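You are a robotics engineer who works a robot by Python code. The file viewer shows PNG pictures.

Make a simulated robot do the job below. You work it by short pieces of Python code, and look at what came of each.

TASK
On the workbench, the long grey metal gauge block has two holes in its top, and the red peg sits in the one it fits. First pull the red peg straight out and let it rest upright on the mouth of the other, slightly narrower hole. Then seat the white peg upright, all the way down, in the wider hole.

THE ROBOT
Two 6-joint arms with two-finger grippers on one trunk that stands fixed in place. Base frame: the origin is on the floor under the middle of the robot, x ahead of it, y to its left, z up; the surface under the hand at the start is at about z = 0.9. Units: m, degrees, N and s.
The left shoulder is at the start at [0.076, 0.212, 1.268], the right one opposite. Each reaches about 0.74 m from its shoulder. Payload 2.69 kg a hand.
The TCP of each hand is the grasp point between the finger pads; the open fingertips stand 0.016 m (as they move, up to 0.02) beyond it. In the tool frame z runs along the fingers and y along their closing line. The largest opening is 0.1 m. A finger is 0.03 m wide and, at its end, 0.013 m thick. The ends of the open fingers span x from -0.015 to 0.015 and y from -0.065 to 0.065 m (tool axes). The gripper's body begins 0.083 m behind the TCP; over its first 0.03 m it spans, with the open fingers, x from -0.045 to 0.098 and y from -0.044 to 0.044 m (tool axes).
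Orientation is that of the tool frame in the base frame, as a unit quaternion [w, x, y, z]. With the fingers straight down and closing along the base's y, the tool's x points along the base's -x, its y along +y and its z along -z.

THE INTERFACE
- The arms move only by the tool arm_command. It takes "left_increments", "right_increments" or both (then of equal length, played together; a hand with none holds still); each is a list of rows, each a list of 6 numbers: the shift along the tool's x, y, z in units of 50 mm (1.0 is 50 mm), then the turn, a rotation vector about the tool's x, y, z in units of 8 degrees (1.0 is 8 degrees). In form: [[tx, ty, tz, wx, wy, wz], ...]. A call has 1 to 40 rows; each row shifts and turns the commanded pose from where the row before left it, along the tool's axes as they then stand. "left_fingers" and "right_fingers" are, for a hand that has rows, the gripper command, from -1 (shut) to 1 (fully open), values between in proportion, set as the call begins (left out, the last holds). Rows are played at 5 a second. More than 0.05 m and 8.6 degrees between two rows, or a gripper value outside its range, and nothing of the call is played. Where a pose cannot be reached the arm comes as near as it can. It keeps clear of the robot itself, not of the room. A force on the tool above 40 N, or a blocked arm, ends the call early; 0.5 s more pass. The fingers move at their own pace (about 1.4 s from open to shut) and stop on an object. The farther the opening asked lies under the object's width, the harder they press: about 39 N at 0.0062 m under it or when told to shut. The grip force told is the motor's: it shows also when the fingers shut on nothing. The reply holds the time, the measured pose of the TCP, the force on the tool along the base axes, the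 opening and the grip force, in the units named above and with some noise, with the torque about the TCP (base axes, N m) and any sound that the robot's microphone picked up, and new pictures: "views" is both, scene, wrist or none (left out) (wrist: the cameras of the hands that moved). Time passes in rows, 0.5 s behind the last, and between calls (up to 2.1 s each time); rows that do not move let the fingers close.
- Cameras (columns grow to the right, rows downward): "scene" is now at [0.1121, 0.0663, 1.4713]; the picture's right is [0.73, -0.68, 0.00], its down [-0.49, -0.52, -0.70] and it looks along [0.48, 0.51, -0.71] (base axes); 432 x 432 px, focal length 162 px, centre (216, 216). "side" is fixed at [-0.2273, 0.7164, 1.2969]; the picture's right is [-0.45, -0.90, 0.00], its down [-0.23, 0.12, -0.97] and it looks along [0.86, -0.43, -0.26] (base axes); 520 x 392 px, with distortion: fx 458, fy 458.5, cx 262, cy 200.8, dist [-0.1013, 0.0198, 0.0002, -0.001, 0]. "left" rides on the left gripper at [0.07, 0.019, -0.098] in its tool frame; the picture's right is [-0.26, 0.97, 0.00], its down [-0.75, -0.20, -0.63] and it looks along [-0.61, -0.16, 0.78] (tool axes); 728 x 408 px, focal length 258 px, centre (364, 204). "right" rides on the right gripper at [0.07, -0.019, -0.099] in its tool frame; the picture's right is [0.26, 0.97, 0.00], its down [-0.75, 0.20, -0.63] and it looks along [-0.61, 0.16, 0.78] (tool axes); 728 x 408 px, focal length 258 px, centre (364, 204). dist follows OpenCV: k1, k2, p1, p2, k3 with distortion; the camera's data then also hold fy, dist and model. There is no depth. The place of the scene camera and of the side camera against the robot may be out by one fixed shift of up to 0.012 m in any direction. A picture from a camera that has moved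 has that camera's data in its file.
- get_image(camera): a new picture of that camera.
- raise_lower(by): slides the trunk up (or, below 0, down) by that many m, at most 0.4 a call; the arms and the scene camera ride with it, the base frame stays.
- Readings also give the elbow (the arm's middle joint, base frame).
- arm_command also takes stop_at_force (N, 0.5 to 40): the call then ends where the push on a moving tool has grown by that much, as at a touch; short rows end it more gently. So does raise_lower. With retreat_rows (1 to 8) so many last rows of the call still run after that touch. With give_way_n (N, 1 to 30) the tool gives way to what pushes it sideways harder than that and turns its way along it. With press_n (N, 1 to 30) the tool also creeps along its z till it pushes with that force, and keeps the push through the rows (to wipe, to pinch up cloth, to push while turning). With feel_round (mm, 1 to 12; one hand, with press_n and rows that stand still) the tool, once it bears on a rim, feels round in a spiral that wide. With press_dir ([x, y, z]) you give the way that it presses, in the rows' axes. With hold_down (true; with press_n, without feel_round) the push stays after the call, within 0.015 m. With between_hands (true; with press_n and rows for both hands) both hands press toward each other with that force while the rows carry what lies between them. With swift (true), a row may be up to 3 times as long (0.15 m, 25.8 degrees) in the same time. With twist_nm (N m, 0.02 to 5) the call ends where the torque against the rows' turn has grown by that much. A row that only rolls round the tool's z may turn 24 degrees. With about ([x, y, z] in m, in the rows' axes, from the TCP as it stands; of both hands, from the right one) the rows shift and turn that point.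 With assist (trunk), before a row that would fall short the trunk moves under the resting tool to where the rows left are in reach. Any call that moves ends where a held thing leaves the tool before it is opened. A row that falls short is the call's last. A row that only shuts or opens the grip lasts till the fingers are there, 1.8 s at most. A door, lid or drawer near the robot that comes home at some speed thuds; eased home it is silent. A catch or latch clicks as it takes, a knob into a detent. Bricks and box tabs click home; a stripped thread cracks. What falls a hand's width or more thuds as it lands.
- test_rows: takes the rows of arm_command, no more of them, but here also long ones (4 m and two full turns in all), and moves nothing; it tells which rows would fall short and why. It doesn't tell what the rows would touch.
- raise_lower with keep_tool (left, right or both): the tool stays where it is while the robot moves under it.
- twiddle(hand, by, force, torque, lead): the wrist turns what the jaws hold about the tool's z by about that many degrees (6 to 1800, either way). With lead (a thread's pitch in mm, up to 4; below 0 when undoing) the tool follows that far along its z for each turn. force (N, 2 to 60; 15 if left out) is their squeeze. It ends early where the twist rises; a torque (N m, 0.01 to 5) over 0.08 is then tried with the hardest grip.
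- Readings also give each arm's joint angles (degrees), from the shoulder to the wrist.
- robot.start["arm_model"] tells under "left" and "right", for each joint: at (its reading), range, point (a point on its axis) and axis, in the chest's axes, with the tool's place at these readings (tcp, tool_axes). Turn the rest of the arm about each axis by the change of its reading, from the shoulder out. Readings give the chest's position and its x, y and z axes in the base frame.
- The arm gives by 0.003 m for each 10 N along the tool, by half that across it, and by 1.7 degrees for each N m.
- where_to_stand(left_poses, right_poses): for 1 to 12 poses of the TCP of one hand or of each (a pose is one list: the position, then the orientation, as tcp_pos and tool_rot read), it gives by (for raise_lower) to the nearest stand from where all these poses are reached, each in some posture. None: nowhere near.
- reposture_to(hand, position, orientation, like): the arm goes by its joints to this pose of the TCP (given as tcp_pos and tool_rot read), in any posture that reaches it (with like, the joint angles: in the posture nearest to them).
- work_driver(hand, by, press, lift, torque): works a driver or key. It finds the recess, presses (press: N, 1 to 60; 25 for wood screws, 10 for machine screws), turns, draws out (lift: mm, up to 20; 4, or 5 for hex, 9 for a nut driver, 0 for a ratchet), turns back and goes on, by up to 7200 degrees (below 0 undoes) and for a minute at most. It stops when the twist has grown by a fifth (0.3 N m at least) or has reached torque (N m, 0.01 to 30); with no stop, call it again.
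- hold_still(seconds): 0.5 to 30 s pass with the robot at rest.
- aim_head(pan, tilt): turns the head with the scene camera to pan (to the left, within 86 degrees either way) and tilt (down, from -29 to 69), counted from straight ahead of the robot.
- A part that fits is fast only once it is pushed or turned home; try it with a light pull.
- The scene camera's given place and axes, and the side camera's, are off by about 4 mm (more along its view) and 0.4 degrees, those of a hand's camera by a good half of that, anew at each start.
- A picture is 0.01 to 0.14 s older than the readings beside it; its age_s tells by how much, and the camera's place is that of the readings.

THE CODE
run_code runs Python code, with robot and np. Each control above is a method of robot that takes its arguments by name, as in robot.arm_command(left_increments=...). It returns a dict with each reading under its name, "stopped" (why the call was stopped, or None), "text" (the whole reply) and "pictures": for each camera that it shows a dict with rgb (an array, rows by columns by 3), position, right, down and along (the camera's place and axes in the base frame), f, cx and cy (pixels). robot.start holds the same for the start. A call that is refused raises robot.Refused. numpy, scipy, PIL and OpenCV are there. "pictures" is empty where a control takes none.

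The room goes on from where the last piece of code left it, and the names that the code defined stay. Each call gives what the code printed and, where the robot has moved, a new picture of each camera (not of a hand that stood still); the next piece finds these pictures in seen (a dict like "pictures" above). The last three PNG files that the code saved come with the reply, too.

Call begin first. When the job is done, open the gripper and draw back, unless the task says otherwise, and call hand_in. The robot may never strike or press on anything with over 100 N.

Request:
begin()

```text
The code runs in /workdir/runs/start0.
time_s: 0.0
left_tcp_pos: [0.3006, 0.4169, 1.3242]
left_tool_rot: [0.0, 0.001, 1.0, -0.001]
left_wrist_force: [-1.0, -0.3, 0.2]
left_torque: [-0.06, 0.02, 0.0]
left_finger_gap: 0.1001
left_finger_force: 0.1
left_joint angles: [17.8, 138.1, 0.0, 104.5, 140.8, -95.9, 15.0]
left_elbow: [0.0588, 0.4048, 1.4817]
right_tcp_pos: [0.5254, 0.0453, 1.2433]
right_tool_rot: [0.001, 0.0, 1.0, 0.0]
right_wrist_force: [-0.1, 0.1, -1.0]
right_torque: [0.02, 0.0, 0.0]
right_finger_gap: 0.0997
right_finger_force: 0.0
right_joint angles: [109.9, 1.5, 0.0, 9.6, -156.2, 112.3, -154.6]
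right_elbow: [0.3386, -0.0946, 1.3823]
trunk travel left (down, up): [-0.825, 0.115]
chest position: [0.0008, 0.0011, 1.266]
chest axes: [[1.0, 0.0004, -0.0001], [-0.0004, 1.0, -0.0002], [0.0001, 0.0002, 1.0]]
head pan, tilt: [46.9, 45.3]
at 0 s; pictures: scene, right, left, side
```

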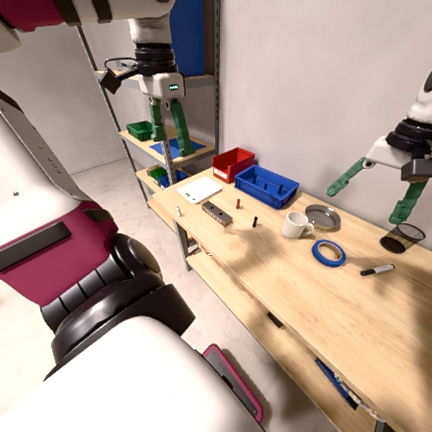

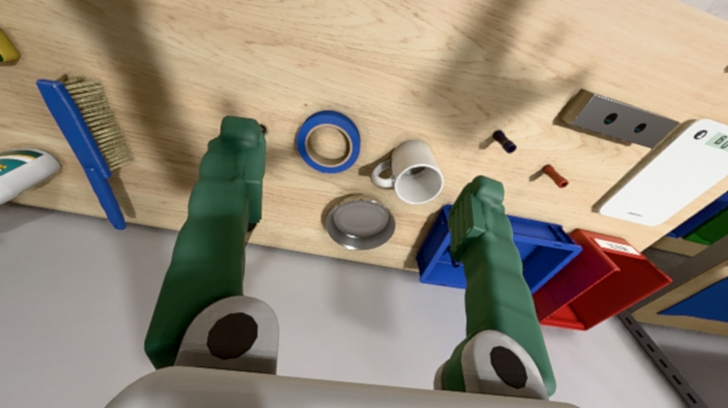

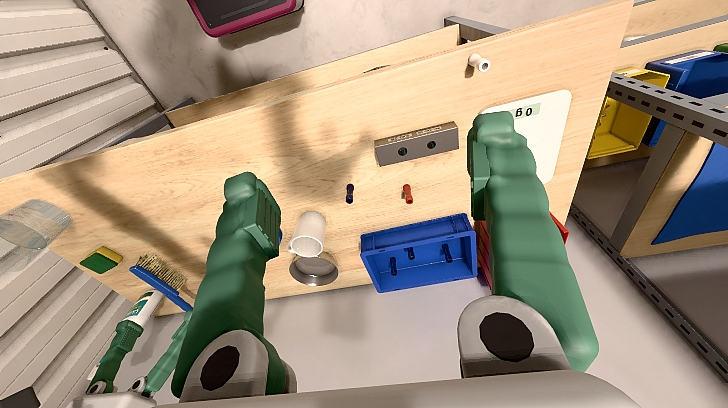

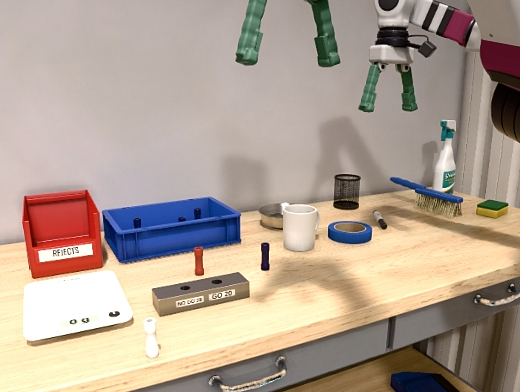

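```python
from PIL import Image
import cv2
print(robot.start.keys())
P=robot.start['pictures']
for k,v in P.items():
    print(k,{a:b for a,b in v.items() if a!='rgb'})
def crop(img,x0,y0,x1,y1,s,name):
    im=Image.fromarray(np.asarray(img)[y0:y1,x0:x1].astype(np.uint8)).resize((int((x1-x0)*s),int((y1-y0)*s)),Image.BICUBIC)
    im.save(name)
crop(P['side']['rgb'],90,180,330,380,4,'a.png')
crop(P['left']['rgb'],320,30,560,300,4,'b.png')
crop(P['right']['rgb'],470,60,728,300,4,'c.png')
print(robot.start['arm_model'])
```

```text
dict_keys(['stopped', 'text', 'time_s', 'left_tcp_pos', 'left_tool_rot', 'left_wrist_force', 'left_torque', 'left_finger_gap', 'left_finger_force', 'left_joint angles', 'left_elbow', 'right_tcp_pos', 'right_tool_rot', 'right_wrist_force', 'right_torque', 'right_finger_gap', 'right_finger_force', 'right_joint angles', 'right_elbow', 'trunk travel left (down, up)', 'chest position', 'chest axes', 'head pan, tilt', 'pictures', 'arm_model'])
scene {'position': array([0.1121, 0.0663, 1.4713]), 'right': array([ 0.73  , -0.6835,  0.    ]), 'down': array([-0.4856, -0.5187, -0.7037]), 'along': array([ 0.4809,  0.5136, -0.7105]), 'f': 161.7, 'cx': 216.0, 'cy': 216.0, 'age_s': 0.114}
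right {'position': array([0.4553, 0.0257, 1.3421]), 'right': array([-2.587e-01,  9.659e-01,  6.000e-04]), 'down': array([0.7504, 0.2006, 0.6298]), 'along': array([ 0.6083,  0.1634, -0.7767]), 'f': 257.8, 'cx': 364.0, 'cy': 204.0, 'age_s': 0.12}
left {'position': array([0.2294, 0.4352, 1.4213]), 'right': array([ 2.576e-01,  9.663e-01, -2.000e-04]), 'down': array([ 0.7507, -0.2   ,  0.6297]), 'along': array([ 0.6084, -0.1623, -0.7769]), 'f': 257.8, 'cx': 364.0, 'cy': 204.0, 'age_s': 0.122}
side {'position': array([-0.2273,  0.7164,  1.2969]), 'right': array([-0.4462, -0.895 ,  0.    ]), 'down': array([-0.2317,  0.1155, -0.9659]), 'along': array([ 0.8645, -0.431 , -0.2588]), 'f': 458.0, 'cx': 262.0, 'cy': 200.8, 'fy': 458.5, 'dist': array([-0.1013,  0.0198,  0.0002, -0.001 ,  0.    ]), 'model': 'radial', 'age_s': 0.105}
{'left': {'at': [17.83, 138.13, 0.0, 104.46, 140.84, -95.92, 14.95], 'range': [[-66.0, 170.0], [-23.0, 147.0], [0.0, 0.0], [2.0, 144.0], [-164.0, 164.0], [-115.0, 115.0], [-172.0, 172.0]], 'point': [[0.0698, 0.1478, 0.0001], [0.0756, 0.2117, 0.001], [0.062, 0.27, 0.0632], [0.0565, 0.4033, 0.2165], [0.1312, 0.4014, 0.2455], [0.2997, 0.4154, 0.262], [0.2997, 0.4154, 0.207]], 'axis': [[0.0, -0.9553, -0.2957], [0.9519, -0.0906, 0.2927], [0.0, 0.0, 0.0], [0.2628, 0.7325, -0.628], [-0.9611, 0.2562, -0.1033], [-0.2576, -0.9663, -0.0003], [-0.0002, -0.0002, 1.0]], 'slides': [False, False, False, False, False, False, False], 'tcp': [0.2998, 0.4154, 0.057], 'tool_axes': [[-1.0, -0.0005, -0.0002], [-0.0005, 1.0, 0.0002], [0.0002, 0.0002, -1.0]]}, 'right': {'at': [109.86, 1.49, 0.0, 9.62, -156.24, 112.26, -154.61], 'range': [[-66.0, 170.0], [-23.0, 147.0], [0.0, 0.0], [2.0, 144.0], [-164.0, 164.0], [-115.0, 115.0], [-172.0, 172.0]], 'point': [[0.0698, -0.1483, 0.0], [0.0877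, -0.205, 0.0243], [0.1658, -0.1743, 0.0444], [0.3388, -0.0952, 0.116], [0.4151, -0.0712, 0.1212], [0.5245, 0.0436, 0.182], [0.5245, 0.0437, 0.127]], 'axis': [[0.0, -0.9554, 0.2953], [0.3398, -0.2778, -0.8985], [0.0, 0.0, 0.0], [0.2545, -0.8926, 0.3722], [0.8359, 0.3966, 0.3795], [-0.4288, 0.9034, 0.0006], [0.0004, 0.0008, -1.0]], 'slides': [False, False, False, False, False, False, False], 'tcp': [0.5246, 0.0438, -0.023], 'tool_axes': [[-1.0, -0.0001, -0.0004], [-0.0001, 1.0, 0.0008], [0.0004, 0.0008, -1.0]]}}
at 0 s; pictures: a.png, b.png, c.png
```

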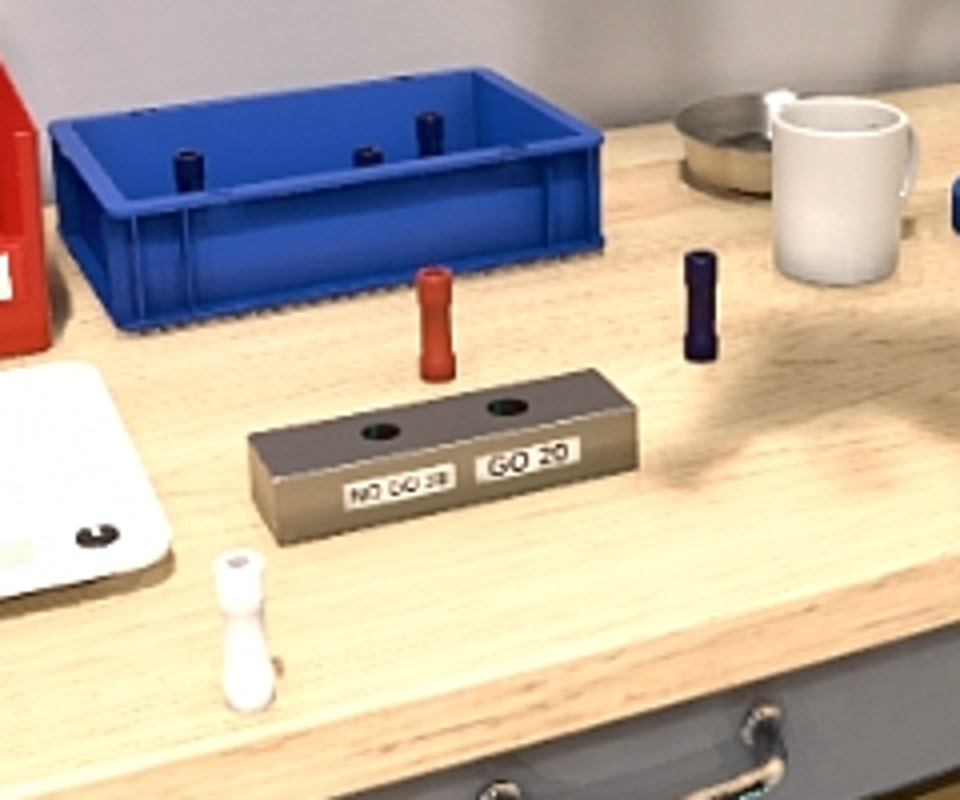

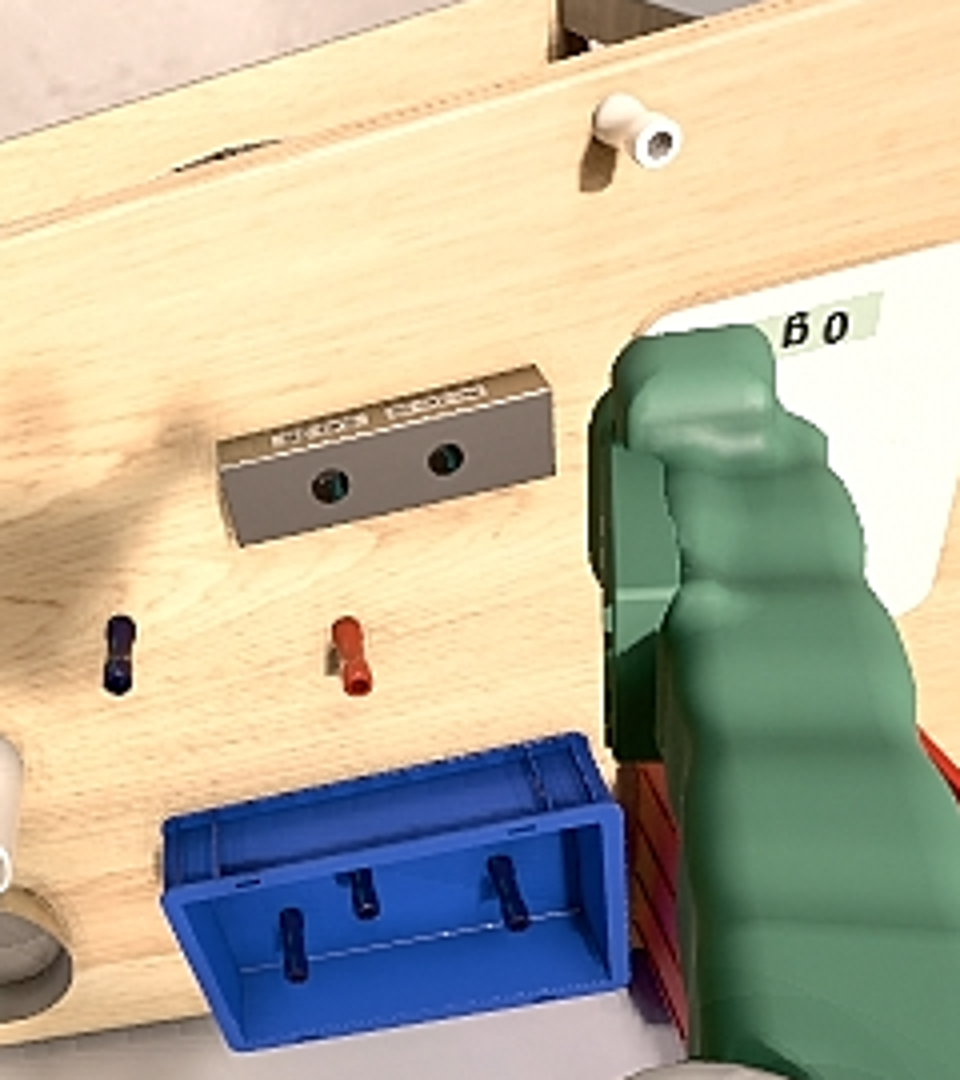

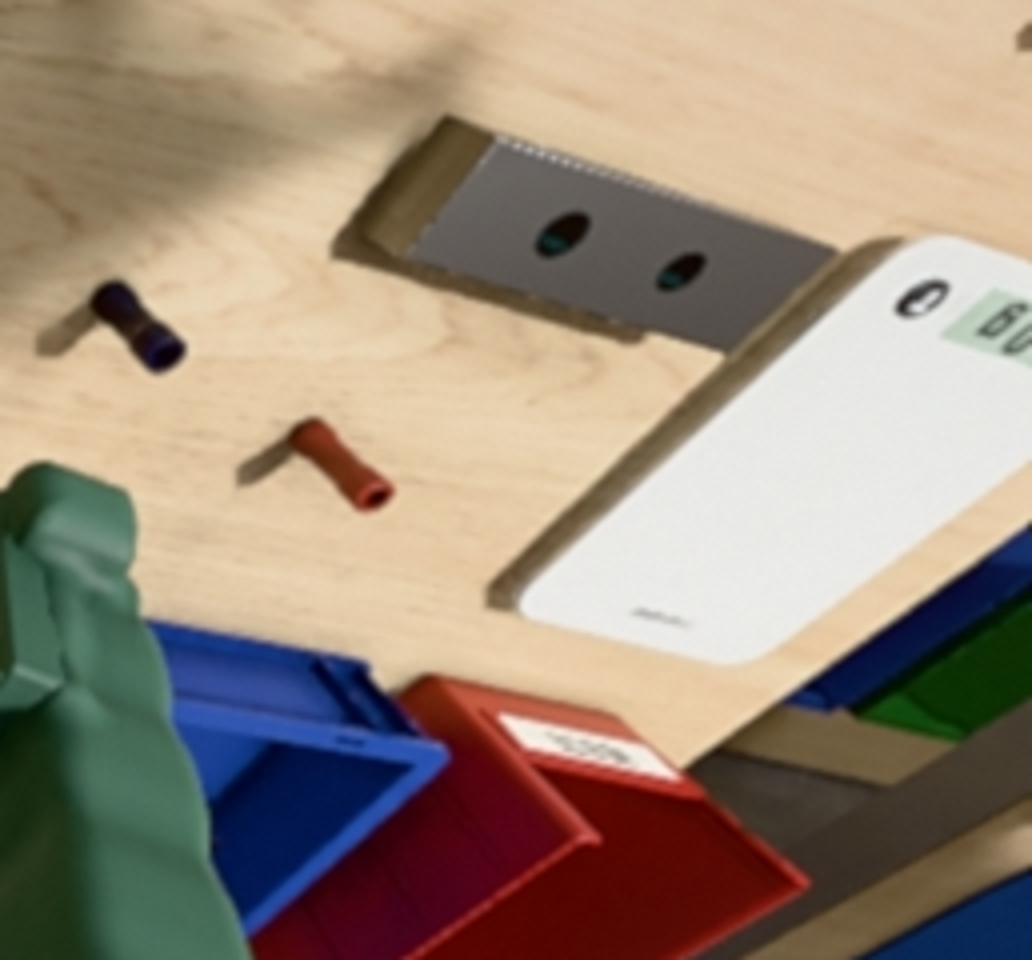

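```python
from scipy.spatial.transform import Rotation as Rot
def ray(c,u,v):
    if 'dist' in c:
        K=np.array([[c['f'],0,c['cx']],[0,c['fy'],c['cy']],[0,0,1]])
        x,y=cv2.undistortPoints(np.array([[[u,v]]],float),K,np.array(c['dist']))[0,0]
    else:
        x=(u-c['cx'])/c['f'];y=(v-c['cy'])/c['f']
    d=np.array(c['along'])+x*np.array(c['right'])+y*np.array(c['down'])
    return np.array(c['position']),d/np.linalg.norm(d)
def tri(*obs):
    A=np.zeros((3,3));b=np.zeros(3);R=[]
    for c,u,v in obs:
        o,d=ray(c,u,v);M=np.eye(3)-np.outer(d,d);A+=M;b+=M@o;R.append((o,M))
    p=np.linalg.solve(A,b)
    return p.round(4),[round(float(np.linalg.norm(M@(p-o))),4) for o,M in R]
def onz(c,u,v,z):
    o,d=ray(c,u,v);return o+d*(z-o[2])/d[2]
def proj(c,p):
    q=np.array(p)-np.array(c['position']);z=q@c['along'];x=q@c['right']/z;y=q@c['down']/z
    if 'dist' in c:
        k1,k2,p1,p2,k3=c['dist'];r2=x*x+y*y;s=1+k1*r2+k2*r2*r2
        x,y=x*s+2*p1*x*y+p2*(r2+2*x*x),y*s+p1*(r2+2*y*y)+2*p2*x*y
        return np.array([c['cx']+c['f']*x,c['cy']+c['fy']*y])
    return np.array([c['cx']+c['f']*x,c['cy']+c['f']*y])
S=lambda x,y:(P['side'],90+x/4,180+y/4)
L=lambda x,y:(P['left'],320+x/4,30+y/4)
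R_=lambda x,y:(P['right'],470+x/4,60+y/4)
print('red top',tri(S(434,272),L(357,683),R_(374,495)))
print('red bot',tri(S(437,373),L(346,630),R_(310,432)))
print('blue top',tri(S(700,256),L(118,682),R_(164,355)))
print('white top',tri(S(239,561),L(659,145)))
print('white bot',tri(S(249,697),L(616,117)))
print('GO',tri(S(507,407),L(330,486),R_(562,234)))
print('NOGO',tri(S(380,432),L(447,459),R_(681,272)))
print('corner',tri(S(637,406),L(221,469),R_(497,137)))
print('corner',tri(S(594,369),L(241,545),R_(406,257)))
print('corner',tri(S(272,476),L(551,390)))
print('corner',tri(S(249,436),L(555,473)))
```

```text
red top (array([0.6145, 0.4408, 0.9594]), [0.0029, 0.0047, 0.0026])
red bot (array([0.6146, 0.4416, 0.9049]), [0.0017, 0.0035, 0.0021])
blue top (array([0.5785, 0.3078, 0.9589]), [0.0022, 0.0044, 0.0029])
white top (array([0.3648, 0.5997, 0.9635]), [0.0012, 0.0012])
white bot (array([0.3647, 0.6006, 0.9075]), [0.0008, 0.0008])
GO (array([0.499 , 0.4471, 0.9351]), [0.0017, 0.0037, 0.0026])
NOGO (array([0.4992, 0.5076, 0.9352]), [0.0017, 0.0037, 0.0026])
corner (array([0.4751, 0.3933, 0.9343]), [0.0021, 0.0038, 0.0028])
corner (array([0.5225, 0.3939, 0.9344]), [0.0017, 0.0042, 0.0033])
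corner (array([0.4702, 0.5614, 0.9397]), [0.0022, 0.0022])
corner (array([0.5161, 0.5612, 0.9384]), [0.0012, 0.0012])
at 0 s; pictures: none, as the robot has not moved
```

```python
def q2R(q): return Rot.from_quat([q[1],q[2],q[3],q[0]])
def R2q(R):
    x,y,z,w=R.as_quat();return [w,x,y,z]
last=dict(robot.start)
def upd(r):
    global last
    last={**last,**r};return r
def pose(h='left'): return np.array(last[h+'_tcp_pos']),q2R(last[h+'_tool_rot'])
RD=Rot.from_matrix(np.diag([-1.,1,-1]))
def ori(yaw=0,pitch=0,roll=0):
    # pitch>0: fingers point forward (along yaw direction)
    return Rot.from_euler('z',yaw,degrees=True)*Rot.from_euler('y',-pitch,degrees=True)*Rot.from_euler('x',roll,degrees=True)*RD
def rows_to(p,R=None,h='left',step=0.03,astep=6,start=None,n=None):
    p0,R0=start if start is not None else pose(h)
    if R is None: R=R0
    p=np.array(p,float);rv=(R0.inv()*R).as_rotvec()
    if n is None: n=max(1,int(np.ceil(np.linalg.norm(p-p0)/step)),int(np.ceil(np.degrees(np.linalg.norm(rv))/astep)))
    rows=[];Rc=R0
    for i in range(n):
        d=Rc.inv().apply((p-p0)/n)
        rows.append(list(d/0.05)+list(np.degrees(rv/n)/8))
        Rc=Rc*Rot.from_rotvec(rv/n)
    return [[float(a) for a in r] for r in rows]
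def show(r,h='left'):
    print('t',r['time_s'],'stop',r['stopped'],'p',r[h+'_tcp_pos'],'q',r[h+'_tool_rot'],'F',r[h+'_wrist_force'],'T',r[h+'_torque'],'gap',r[h+'_finger_gap'],'gf',r[h+'_finger_force'],'J',r[h+'_joint angles'],'chest',r['chest position'])
def go(p,R=None,h='left',step=0.03,astep=6,**kw):
    rows=rows_to(p,R,h,step,astep)
    r=upd(robot.arm_command(**{h+'_increments':rows},**kw));show(r,h);return r
def test(p,R=None,h='left'):
    r=robot.test_rows(**{h+'_increments':rows_to(p,R,h)});print(r['text'])
print(ori(0,30).apply([0,0,1]))
test([0.47,0.47,1.08],ori(0,0))
test([0.50,0.47,1.08],ori(0,-15))
test([0.499,0.447,0.97],ori(0,0))
test([0.499,0.5076,0.98],ori(0,0))
test([0.365,0.6,0.95],ori(0,0))
test([0.6145,0.441,0.95],ori(0,0))
for pp in [[0.499,0.5076,0.98],[0.365,0.6,0.95],[0.6145,0.441,0.95]]:
    print(robot.where_to_stand(left_poses=[pp+R2q(ori())])['text'])
```

```text
[ 0.5        0.        -0.8660254]
left hand would fall short: row 5, 6, 7, 8, 9, 10, 11 (row 5: joint 2 at its end (1 is at the shoulder); short by 0.019 m and 0.0 degrees; another posture of the arm reaches the last pose; with assist the robot looks for a place from which the rows are in reach)
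left hand would fall short: row 3, 4, 5, 6, 7, 8, 9, 10, 11 (row 3: joint 2 at its end (1 is at the shoulder); short by 0.02 m and 1.0 degrees; another posture of the arm reaches the last pose; with assist the robot looks for a place from which the rows are in reach)
left hand would fall short: row 5, 6, 7, 8, 9, 10, 11, 12, 13, 14 (row 5: joint 2 at its end (1 is at the shoulder); short by 0.015 m and 0.0 degrees; another posture of the arm reaches the last pose; with assist the robot looks for a place from which the rows are in reach)
left hand would fall short: row 6, 7, 8, 9, 10, 11, 12, 13, 14 (row 6: joint 2 at its end (1 is at the shoulder); short by 0.027 m and 0.0 degrees; another posture of the arm reaches the last pose; with assist the robot looks for a place from which the rows are in reach)
left hand would fall short: row 2, 3, 4, 5, 6, 7, 8, 9, 10, 11, 12, 13, 15 (row 2: the arm can't take that pose from this posture; short by 0.019 m and 0.0 degrees; another posture of the arm reaches the last pose; with assist the robot looks for a place from which the rows are in reach)
left hand would fall short: row 4, 5, 6, 7, 8, 9, 10, 11, 12, 13, 14, 15, 16, 17 (row 4: joint 2 at its end (1 is at the shoulder); short by 0.03 m and 0.0 degrees; no clear posture reaches the last pose from here; with assist the robot looks for a place from which the rows are in reach)
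by: None
by: -0.1
by: None
at 0 s; pictures: scene, side
```

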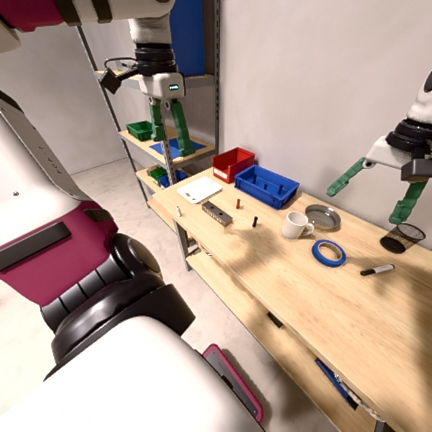

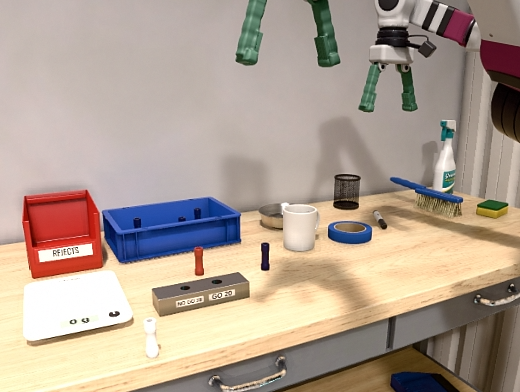

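```python
from scipy.optimize import least_squares
AM=robot.start['arm_model']
IDX=[0,1,3,4,5,6]
def fk(J,h='left',cz=1.266,full=False):
    m=AM[h];Rm=np.eye(3);t=np.zeros(3);pts=[]
    for i in range(7):
        p=np.array(m['point'][i]);pts.append(Rm@p+t)
        if i==2: continue
        a=np.array(m['axis'][i]);a=a/np.linalg.norm(a)
        Ri=Rot.from_rotvec(a*np.radians(J[i]-m['at'][i])).as_matrix()
        t=Rm@(p-Ri@p)+t;Rm=Rm@Ri
    c=np.array([0.0008,0.0011,cz])
    p=Rm@np.array(m['tcp'])+t+c;Rt=Rot.from_matrix(Rm@np.array(m['tool_axes']).T)
    if full: return p,Rt,[q+c for q in pts]
    return p,Rt
def ik1(p,R,J0,h='left',cz=1.266):
    rg=np.array(AM[h]['range'])[IDX]
    def mk(x):
        J=np.zeros(7);J[IDX]=x;return J
    def f(x):
        pp,RR=fk(mk(x),h,cz);return np.r_[pp-p,0.2*(RR*R.inv()).as_rotvec()]
    x0=np.clip(np.array(J0)[IDX],rg[:,0]+1e-3,rg[:,1]-1e-3)
    s=least_squares(f,x0,bounds=(rg[:,0],rg[:,1]),max_nfev=60)
    return mk(s.x),np.linalg.norm(s.fun)
def ikall(p,R,h='left',cz=1.266,n=14):
    rg=np.array(AM[h]['range']);out=[];rs=np.random.RandomState(0)
    for k in range(n):
        J,e=ik1(np.array(p),R,rs.uniform(rg[:,0],rg[:,1]),h,cz)
        if e<5e-4 and not any(np.abs(J-o).max()<3 for o in out): out.append(J)
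    return out
print(fk(last['left_joint angles'])[0])
import time;t=time.time()
for cz in [1.266,1.166]:
  for nm,pp in [('go',[0.499,0.447,0.97]),('nogo',[0.499,0.5076,0.98]),('white',[0.365,0.6,0.95]),('red',[0.6145,0.441,0.95])]:
    for pit in [0,30]:
        print(cz,nm,pit,[list(J.round(0)) for J in ikall(pp,ori(20,pit),cz=cz)])
print(time.time()-t)
```

```text
[0.3006464  0.41657192 1.32269017]
1.266 go 0 [[np.float64(39.0), np.float64(38.0), np.float64(0.0), np.float64(68.0), np.float64(35.0), np.float64(-110.0), np.float64(18.0)]]
1.266 go 30 [[np.float64(17.0), np.float64(56.0), np.float64(0.0), np.float64(84.0), np.float64(-135.0), np.float64(74.0), np.float64(-160.0)], [np.float64(16.0), np.float64(39.0), np.float64(0.0), np.float64(101.0), np.float64(26.0), np.float64(-88.0), np.float64(30.0)]]
1.266 nogo 0 [[np.float64(46.0), np.float64(43.0), np.float64(0.0), np.float64(49.0), np.float64(35.0), np.float64(-102.0), np.float64(6.0)]]
1.266 nogo 30 [[np.float64(18.0), np.float64(61.0), np.float64(0.0), np.float64(71.0), np.float64(-126.0), np.float64(68.0), np.float64(-170.0)], [np.float64(16.0), np.float64(49.0), np.float64(0.0), np.float64(93.0), np.float64(37.0), np.float64(-80.0), np.float64(26.0)]]
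1.266 white 0 [[np.float64(15.0), np.float64(63.0), np.float64(0.0), np.float64(69.0), np.float64(60.0), np.float64(-95.0), np.float64(6.0)]]
1.266 white 30 [[np.float64(-19.0), np.float64(74.0), np.float64(0.0), np.float64(97.0), np.float64(58.0), np.float64(-47.0), np.float64(29.0)], [np.float64(-15.0), np.float64(77.0), np.float64(0.0), np.float64(69.0), np.float64(-92.0), np.float64(42.0), np.float64(172.0)]]
1.266 red 0 []
1.266 red 30 [[np.float64(41.0), np.float64(29.0), np.float64(0.0), np.float64(58.0), np.float64(17.0), np.float64(-72.0), np.float64(17.0)]]
1.166 go 0 []
1.166 go 30 [[np.float64(24.0), np.float64(66.0), np.float64(0.0), np.float64(89.0), np.float64(-126.0), np.float64(86.0), np.float64(-156.0)], [np.float64(22.0), np.float64(51.0), np.float64(0.0), np.float64(110.0), np.float64(40.0), np.float64(-100.0), np.float64(38.0)]]
1.166 nogo 0 []
1.166 nogo 30 [[np.float64(24.0), np.float64(71.0), np.float64(0.0), np.float64(76.0), np.float64(-119.0), np.float64(79.0), np.float64(-167.0)], [np.float64(21.0), np.float64(62.0), np.float64(0.0), np.float64(101.0), np.float64(49.0), np.float64(-90.0), np.float64(33.0)]]
1.166 white 0 [[np.float64(17.0), np.float64(76.0), np.float64(0.0), np.float64(77.0), np.float64(73.0), np.float64(-103.0), np.float64(12.0)]]
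1.166 white 30 []
1.166 red 0 []
1.166 red 30 [[np.float64(46.0), np.float64(34.0), np.float64(0.0), np.float64(70.0), np.float64(22.0), np.float64(-89.0), np.float64(20.0)]]
9.645631551742554
at 0 s; pictures: none, as the robot has not moved
```

```python
np.set_printoptions(precision=4,suppress=True,linewidth=150)
J0=[30,45,0,70,35,-90,15]
for cz in [1.266,1.32,1.37]:
  for nm,pp in [('v1',[0.47,0.47,1.10]),('v2',[0.48,0.47,1.03]),('go',[0.499,0.447,0.97]),('nogo',[0.499,0.5076,0.98]),('white',[0.365,0.6,0.95]),('red',[0.6145,0.441,0.95])]:
    for pit in [0,15,30]:
        J,e=ik1(np.array(pp),ori(0,pit),J0,cz=cz)
        print(cz,nm,pit,J.round(0),round(e,4))
```

```text
1.266 v1 0 [  34.   62.    0.   92.   67. -115.   14.] 0.0294
1.266 v1 15 [  29.   65.    0.  100.   67. -107.   18.] 0.0
1.266 v1 30 [ 11.  78.   0. 112.  70. -77.  25.] 0.0
1.266 v2 0 [  37.   48.    0.   78.   47. -115.    2.] 0.0096
1.266 v2 15 [  25.   55.    0.   95.   55. -102.   11.] 0.0
1.266 v2 30 [ 10.  62.   0. 107.  57. -79.  18.] 0.0
1.266 go 0 [  39.   38.    0.   68.   35. -110.   -2.] 0.0
1.266 go 15 [ 25.  43.   0.  88.  42. -98.   6.] 0.0
1.266 go 30 [ 13.  46.   0. 100.  43. -80.  11.] 0.0
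1.266 nogo 0 [  46.   43.    0.   49.   35. -102.  -14.] 0.0
1.266 nogo 15 [ 29.  50.   0.  76.  48. -93.  -3.] 0.0
1.266 nogo 30 [ 15.  55.   0.  89.  53. -74.   4.] 0.0
1.266 white 0 [ 15.  63.   0.  69.  60. -95. -14.] 0.0
1.266 white 15 [ -2.  72.   0.  83.  74. -71.  -8.] 0.0
1.266 white 30 [-17.  78.   0.  90.  83. -44.  -8.] 0.0
1.266 red 0 [ 64.  30.   0.  17.  21. -78. -14.] 0.04
1.266 red 15 [ 62.  31.   0.  18.  27. -70. -16.] 0.0072
1.266 red 30 [ 41.  33.   0.  56.  33. -70.  -7.] 0.0
1.32 v1 0 [  33.   53.    0.   85.   55. -115.    7.] 0.0159
1.32 v1 15 [  23.   59.    0.   99.   60. -102.   15.] 0.0
1.32 v1 30 [  8.  68.   0. 110.  61. -77.  21.] 0.0
1.32 v2 0 [  35.   43.    0.   72.   40. -110.   -2.] 0.0
1.32 v2 15 [ 22.  49.   0.  91.  48. -96.   7.] 0.0
1.32 v2 30 [  9.  53.   0. 102.  49. -76.  12.] 0.0
1.32 go 0 [  38.   34.    0.   59.   31. -100.   -6.] 0.0
1.32 go 15 [ 24.  38.   0.  81.  37. -90.   1.] 0.0
1.32 go 30 [ 12.  40.   0.  92.  38. -74.   5.] 0.0
1.32 nogo 0 [ 48.  40.   0.  35.  31. -90. -19.] 0.0
1.32 nogo 15 [ 28.  45.   0.  68.  44. -85.  -7.] 0.0
1.32 nogo 30 [ 14.  48.   0.  82.  49. -68.  -2.] 0.0
1.32 white 0 [ 18.  56.   0.  59.  53. -89. -20.] 0.0
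1.32 white 15 [  2.  62.   0.  75.  66. -70. -14.] 0.0
1.32 white 30 [-11.  66.   0.  81.  75. -47. -15.] 0.0
1.32 red 0 [ 59.  28.   0.  17.  21. -70. -13.] 0.0506
1.32 red 15 [ 57.  29.   0.  18.  27. -62. -16.] 0.0191
1.32 red 30 [ 43.  30.   0.  41.  33. -59. -13.] 0.0
1.37 v1 0 [  34.   46.    0.   78.   44. -114.    2.] 0.0
1.37 v1 15 [ 20.  53.   0.  96.  53. -98.  10.] 0.0
1.37 v1 30 [  7.  58.   0. 106.  53. -76.  16.] 0.0
1.37 v2 0 [  34.   39.    0.   65.   35. -102.   -6.] 0.0
1.37 v2 15 [ 20.  43.   0.  84.  43. -90.   2.] 0.0
1.37 v2 30 [  8.  46.   0.  95.  44. -71.   6.] 0.0
1.37 go 0 [ 39.  31.   0.  46.  28. -89. -10.] 0.0
1.37 go 15 [ 24.  34.   0.  71.  33. -82.  -3.] 0.0
1.37 go 30 [ 12.  35.   0.  83.  35. -66.  -0.] 0.0
1.37 nogo 0 [ 51.  36.   0.  19.  29. -76. -24.] 0.0079
1.37 nogo 15 [ 29.  40.   0.  57.  40. -77. -13.] 0.0
1.37 nogo 30 [ 16.  43.   0.  72.  46. -62.  -8.] 0.0
1.37 white 0 [ 24.  50.   0.  41.  47. -80. -29.] 0.0
1.37 white 15 [  6.  55.   0.  63.  61. -66. -22.] 0.0
1.37 white 30 [ -5.  57.   0.  71.  73. -47. -24.] 0.0
1.37 red 0 [ 55.  25.   0.  16.  21. -63. -13.] 0.064
1.37 red 15 [ 52.  26.   0.  17.  27. -54. -16.] 0.0342
1.37 red 30 [ 49.  28.   0.  19.  36. -43. -23.] 0.0094
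at 0 s; pictures: none, as the robot has not moved
```

```python
p=[0.46,0.47,1.11];R=ori(0,18)
J,e=ik1(np.array(p),R,J0);print(J,e)
# joint-space path of the tcp
Jc=np.array(last['left_joint angles'])
for s in np.linspace(0,1,6):
    pp,RR,pts=fk(Jc+(J-Jc)*s,full=True);print(pp,pts[3])
r=upd(robot.reposture_to(hand='left',position=p,orientation=[float(a) for a in R2q(R)],like=[float(a) for a in J]));print(r['text'])
```

```text
[ 23.4096  71.4757   0.     105.3664  72.4433 -99.3366  21.4496] 8.530084905290503e-14
[0.3006 0.4166 1.3227] [0.0574 0.4045 1.4824]
[0.3274 0.4543 1.2863] [0.0746 0.4478 1.4352]
[0.3585 0.4793 1.2439] [0.0956 0.4781 1.3802]
[0.3923 0.4903 1.1986] [0.1195 0.4936 1.3205]
[0.4268 0.4871 1.153 ] [0.1448 0.4936 1.2592]
[0.46 0.47 1.11] [0.1702 0.4781 1.1999]
time_s: 2.5
left_tcp_pos: [0.461, 0.4693, 1.1099]
left_tool_rot: [0.155, 0.001, 0.988, 0.003]
left_wrist_force: [-0.3, 0.4, 0.9]
left_torque: [0.0, -0.03, 0.0]
left_finger_gap: 0.1001
left_finger_force: 0.1
left_joint angles: [23.8, 70.8, 0.0, 105.0, 71.7, -100.0, 20.9]
left_elbow: [0.1725, 0.476, 1.1989]
right_tcp_pos: [0.5253, 0.0454, 1.2433]
right_tool_rot: [0.001, 0.0, 1.0, 0.0]
right_wrist_force: [0.4, -1.1, 0.2]
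right_torque: [0.03, -0.01, -0.03]
right_finger_gap: 0.0997
right_finger_force: 0.1
right_joint angles: [110.0, 1.4, 0.0, 9.2, -156.2, 112.0, -154.7]
right_elbow: [0.339, -0.095, 1.3827]
trunk travel left (down, up): [-0.825, 0.115]
chest position: [0.0007, 0.0011, 1.2663]
chest axes: [[1.0, -0.0001, 0.0], [0.0001, 1.0, -0.0002], [0.0, 0.0002, 1.0]]
head pan, tilt: [46.9, 45.3]
at 3 s; pictures: scene, left, side
```

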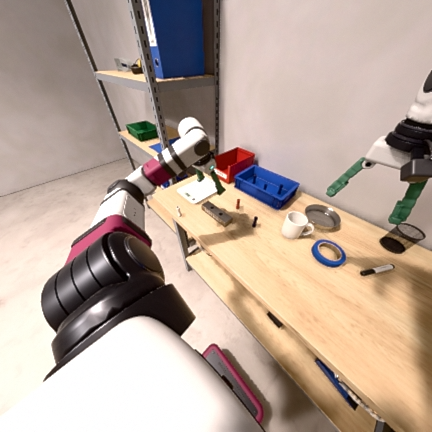

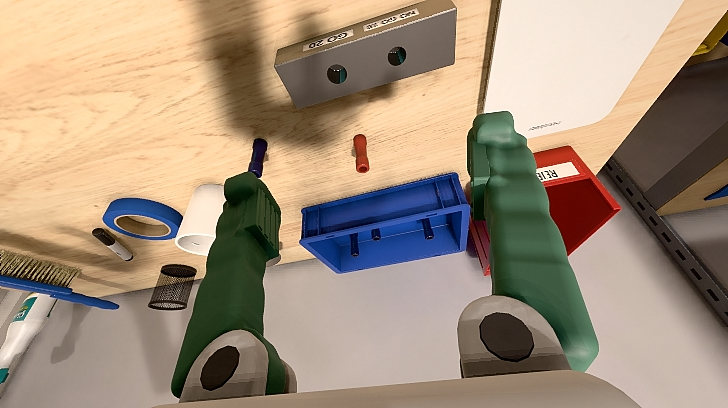

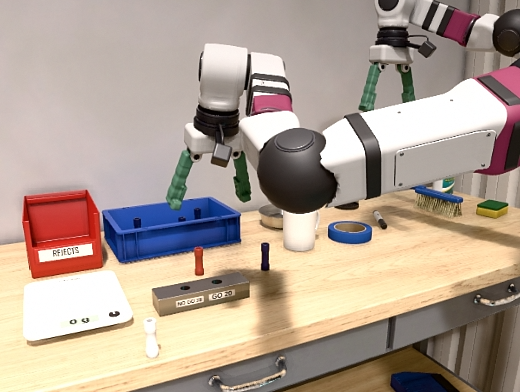

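```python
V1=dict(seen)
test([0.525,0.46,1.02],ori(0,3))
r=go([0.525,0.46,1.02],ori(0,3),views='both')
V2=r['pictures']
crop(V1['left']['rgb'],260,0,480,190,4,'a.png')
Image.fromarray(V2['left']['rgb']).resize((1456,816),Image.BICUBIC).save('b.png')
```

```text
every row is in reach
t 3.9 stop None p [0.5231, 0.4595, 1.0196] q [0.027, -0.002, 1.0, -0.004] F [0.3, -0.5, -0.5] T [-0.01, -0.02, 0.03] gap 0.1001 gf 0.0 J [46.7, 41.1, 0.0, 62.0, 36.3, -109.9, -4.4] chest [0.0006, 0.0012, 1.2663]
at 4 s; pictures: scene, left, side, a.png, b.png
```

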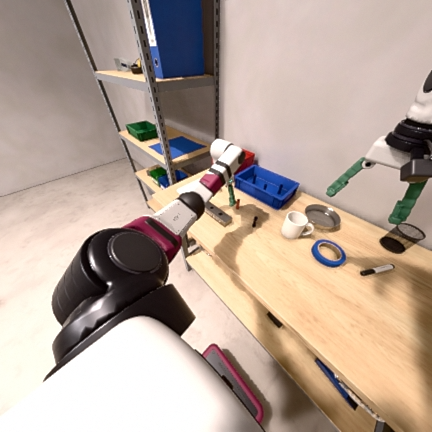

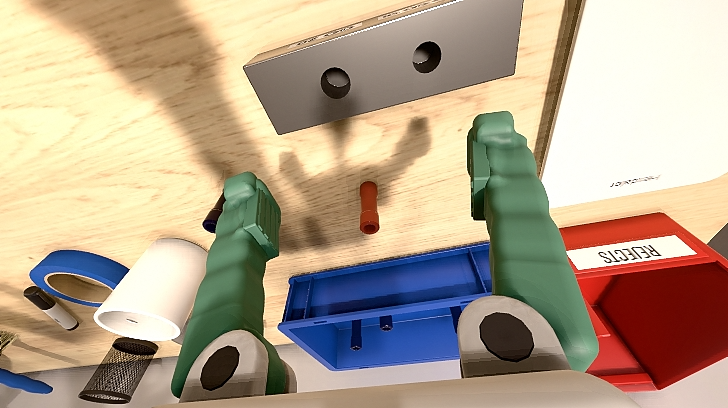

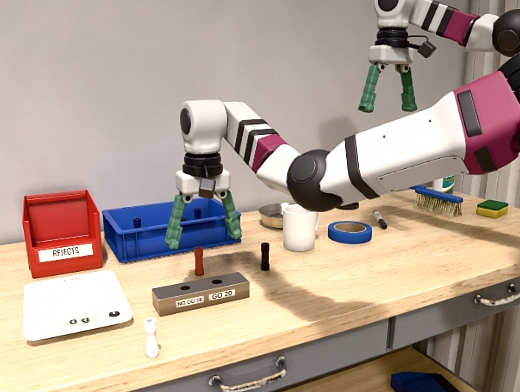

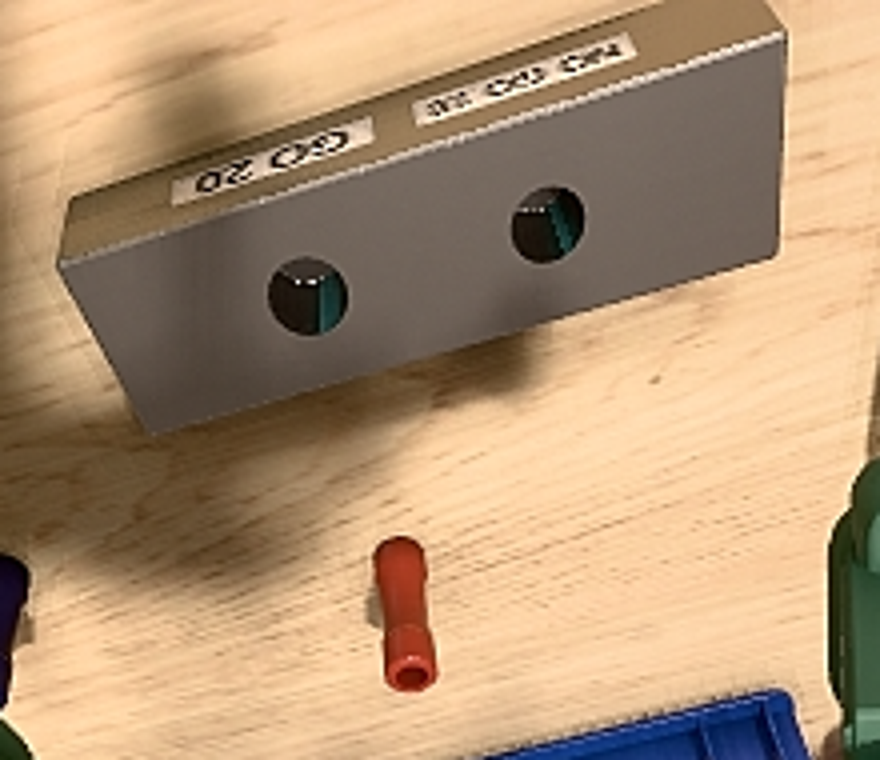

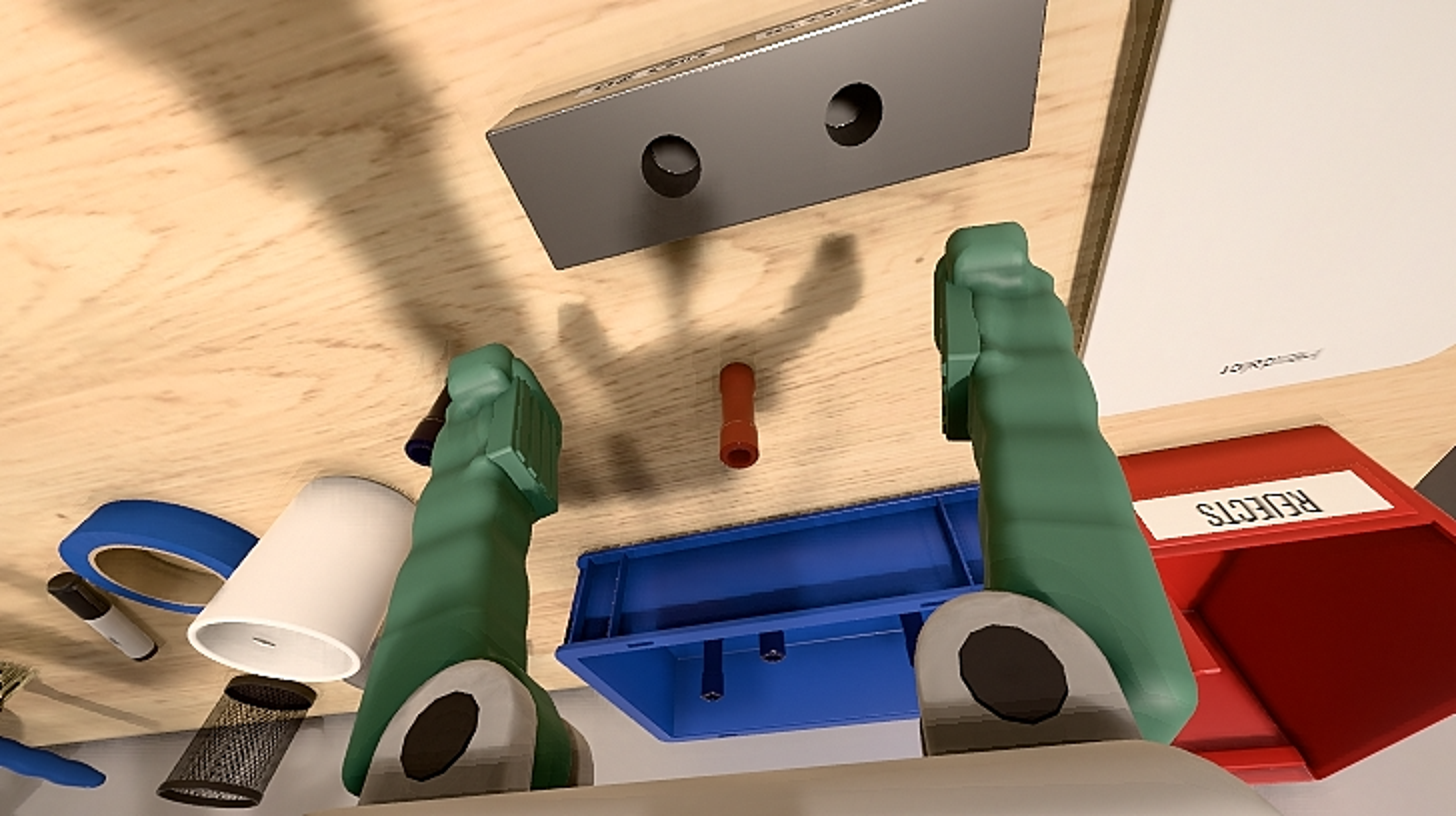

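```python
def rect(c,ctr,half,res,z=None):
    # top-down rectified view on plane z; x up, y left
    n=int(2*half/res);g=(np.arange(n)-n/2+0.5)*res
    X=ctr[0]-g[:,None]+0*g[None,:];Y=ctr[1]-g[None,:]+0*g[:,None]
    Q=np.stack([X,Y,np.full_like(X,ctr[2])],-1)-np.array(c['position'])
    zz=Q@c['along'];u=c['cx']+c['f']*(Q@c['right'])/zz;v=c['cy']+c['f']*(Q@c['down'])/zz
    return cv2.remap(np.asarray(c['rgb']).astype(np.uint8),(u-0.5).astype(np.float32),(v-0.5).astype(np.float32),cv2.INTER_CUBIC)
a=lambda x,y:(V1['left'],260+x/4,y/4)
b=lambda x,y:(V2['left'],x/2,y/2)
print('GO',tri(L(330,486),a(308,296),b(671,165)))
print('NOGO',tri(L(447,459),a(548,224),b(854,114)))
print('red top',tri(L(357,683),a(411,673),b(739,455)))
print('c',tri(L(221,469),a(58,265),b(487,132)))
print('c',tri(L(241,545),a(151,435),b(556,269)))
print('c',tri(L(555,473),a(779,255),b(1030,149)))
crop(V2['left']['rgb'],345,170,395,245,12,'a.png')
crop(V2['left']['rgb'],305,25,455,115,8,'b.png')
r1=upd(robot.aim_head(pan=-25,tilt=35))
Image.fromarray(r1['pictures']['scene']['rgb']).resize((1296,1296),Image.BICUBIC).save('c.png')
r1=upd(robot.aim_head(pan=40,tilt=42))
```

```text
GO (array([0.4968, 0.4477, 0.9319]), [0.0003, 0.0004, 0.0003])
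NOGO (array([0.4966, 0.508 , 0.933 ]), [0.0004, 0.0005, 0.0003])
red top (array([0.6101, 0.4418, 0.9592]), [0.0014, 0.0005, 0.0013])
c (array([0.472 , 0.3946, 0.933 ]), [0.0003, 0.0004, 0.0002])
c (array([0.5195, 0.3945, 0.934 ]), [0.0013, 0.0007, 0.0006])
c (array([0.5211, 0.5625, 0.9319]), [0.0017, 0.0006, 0.0013])
at 8 s; pictures: scene, side, a.png, b.png, c.png
```

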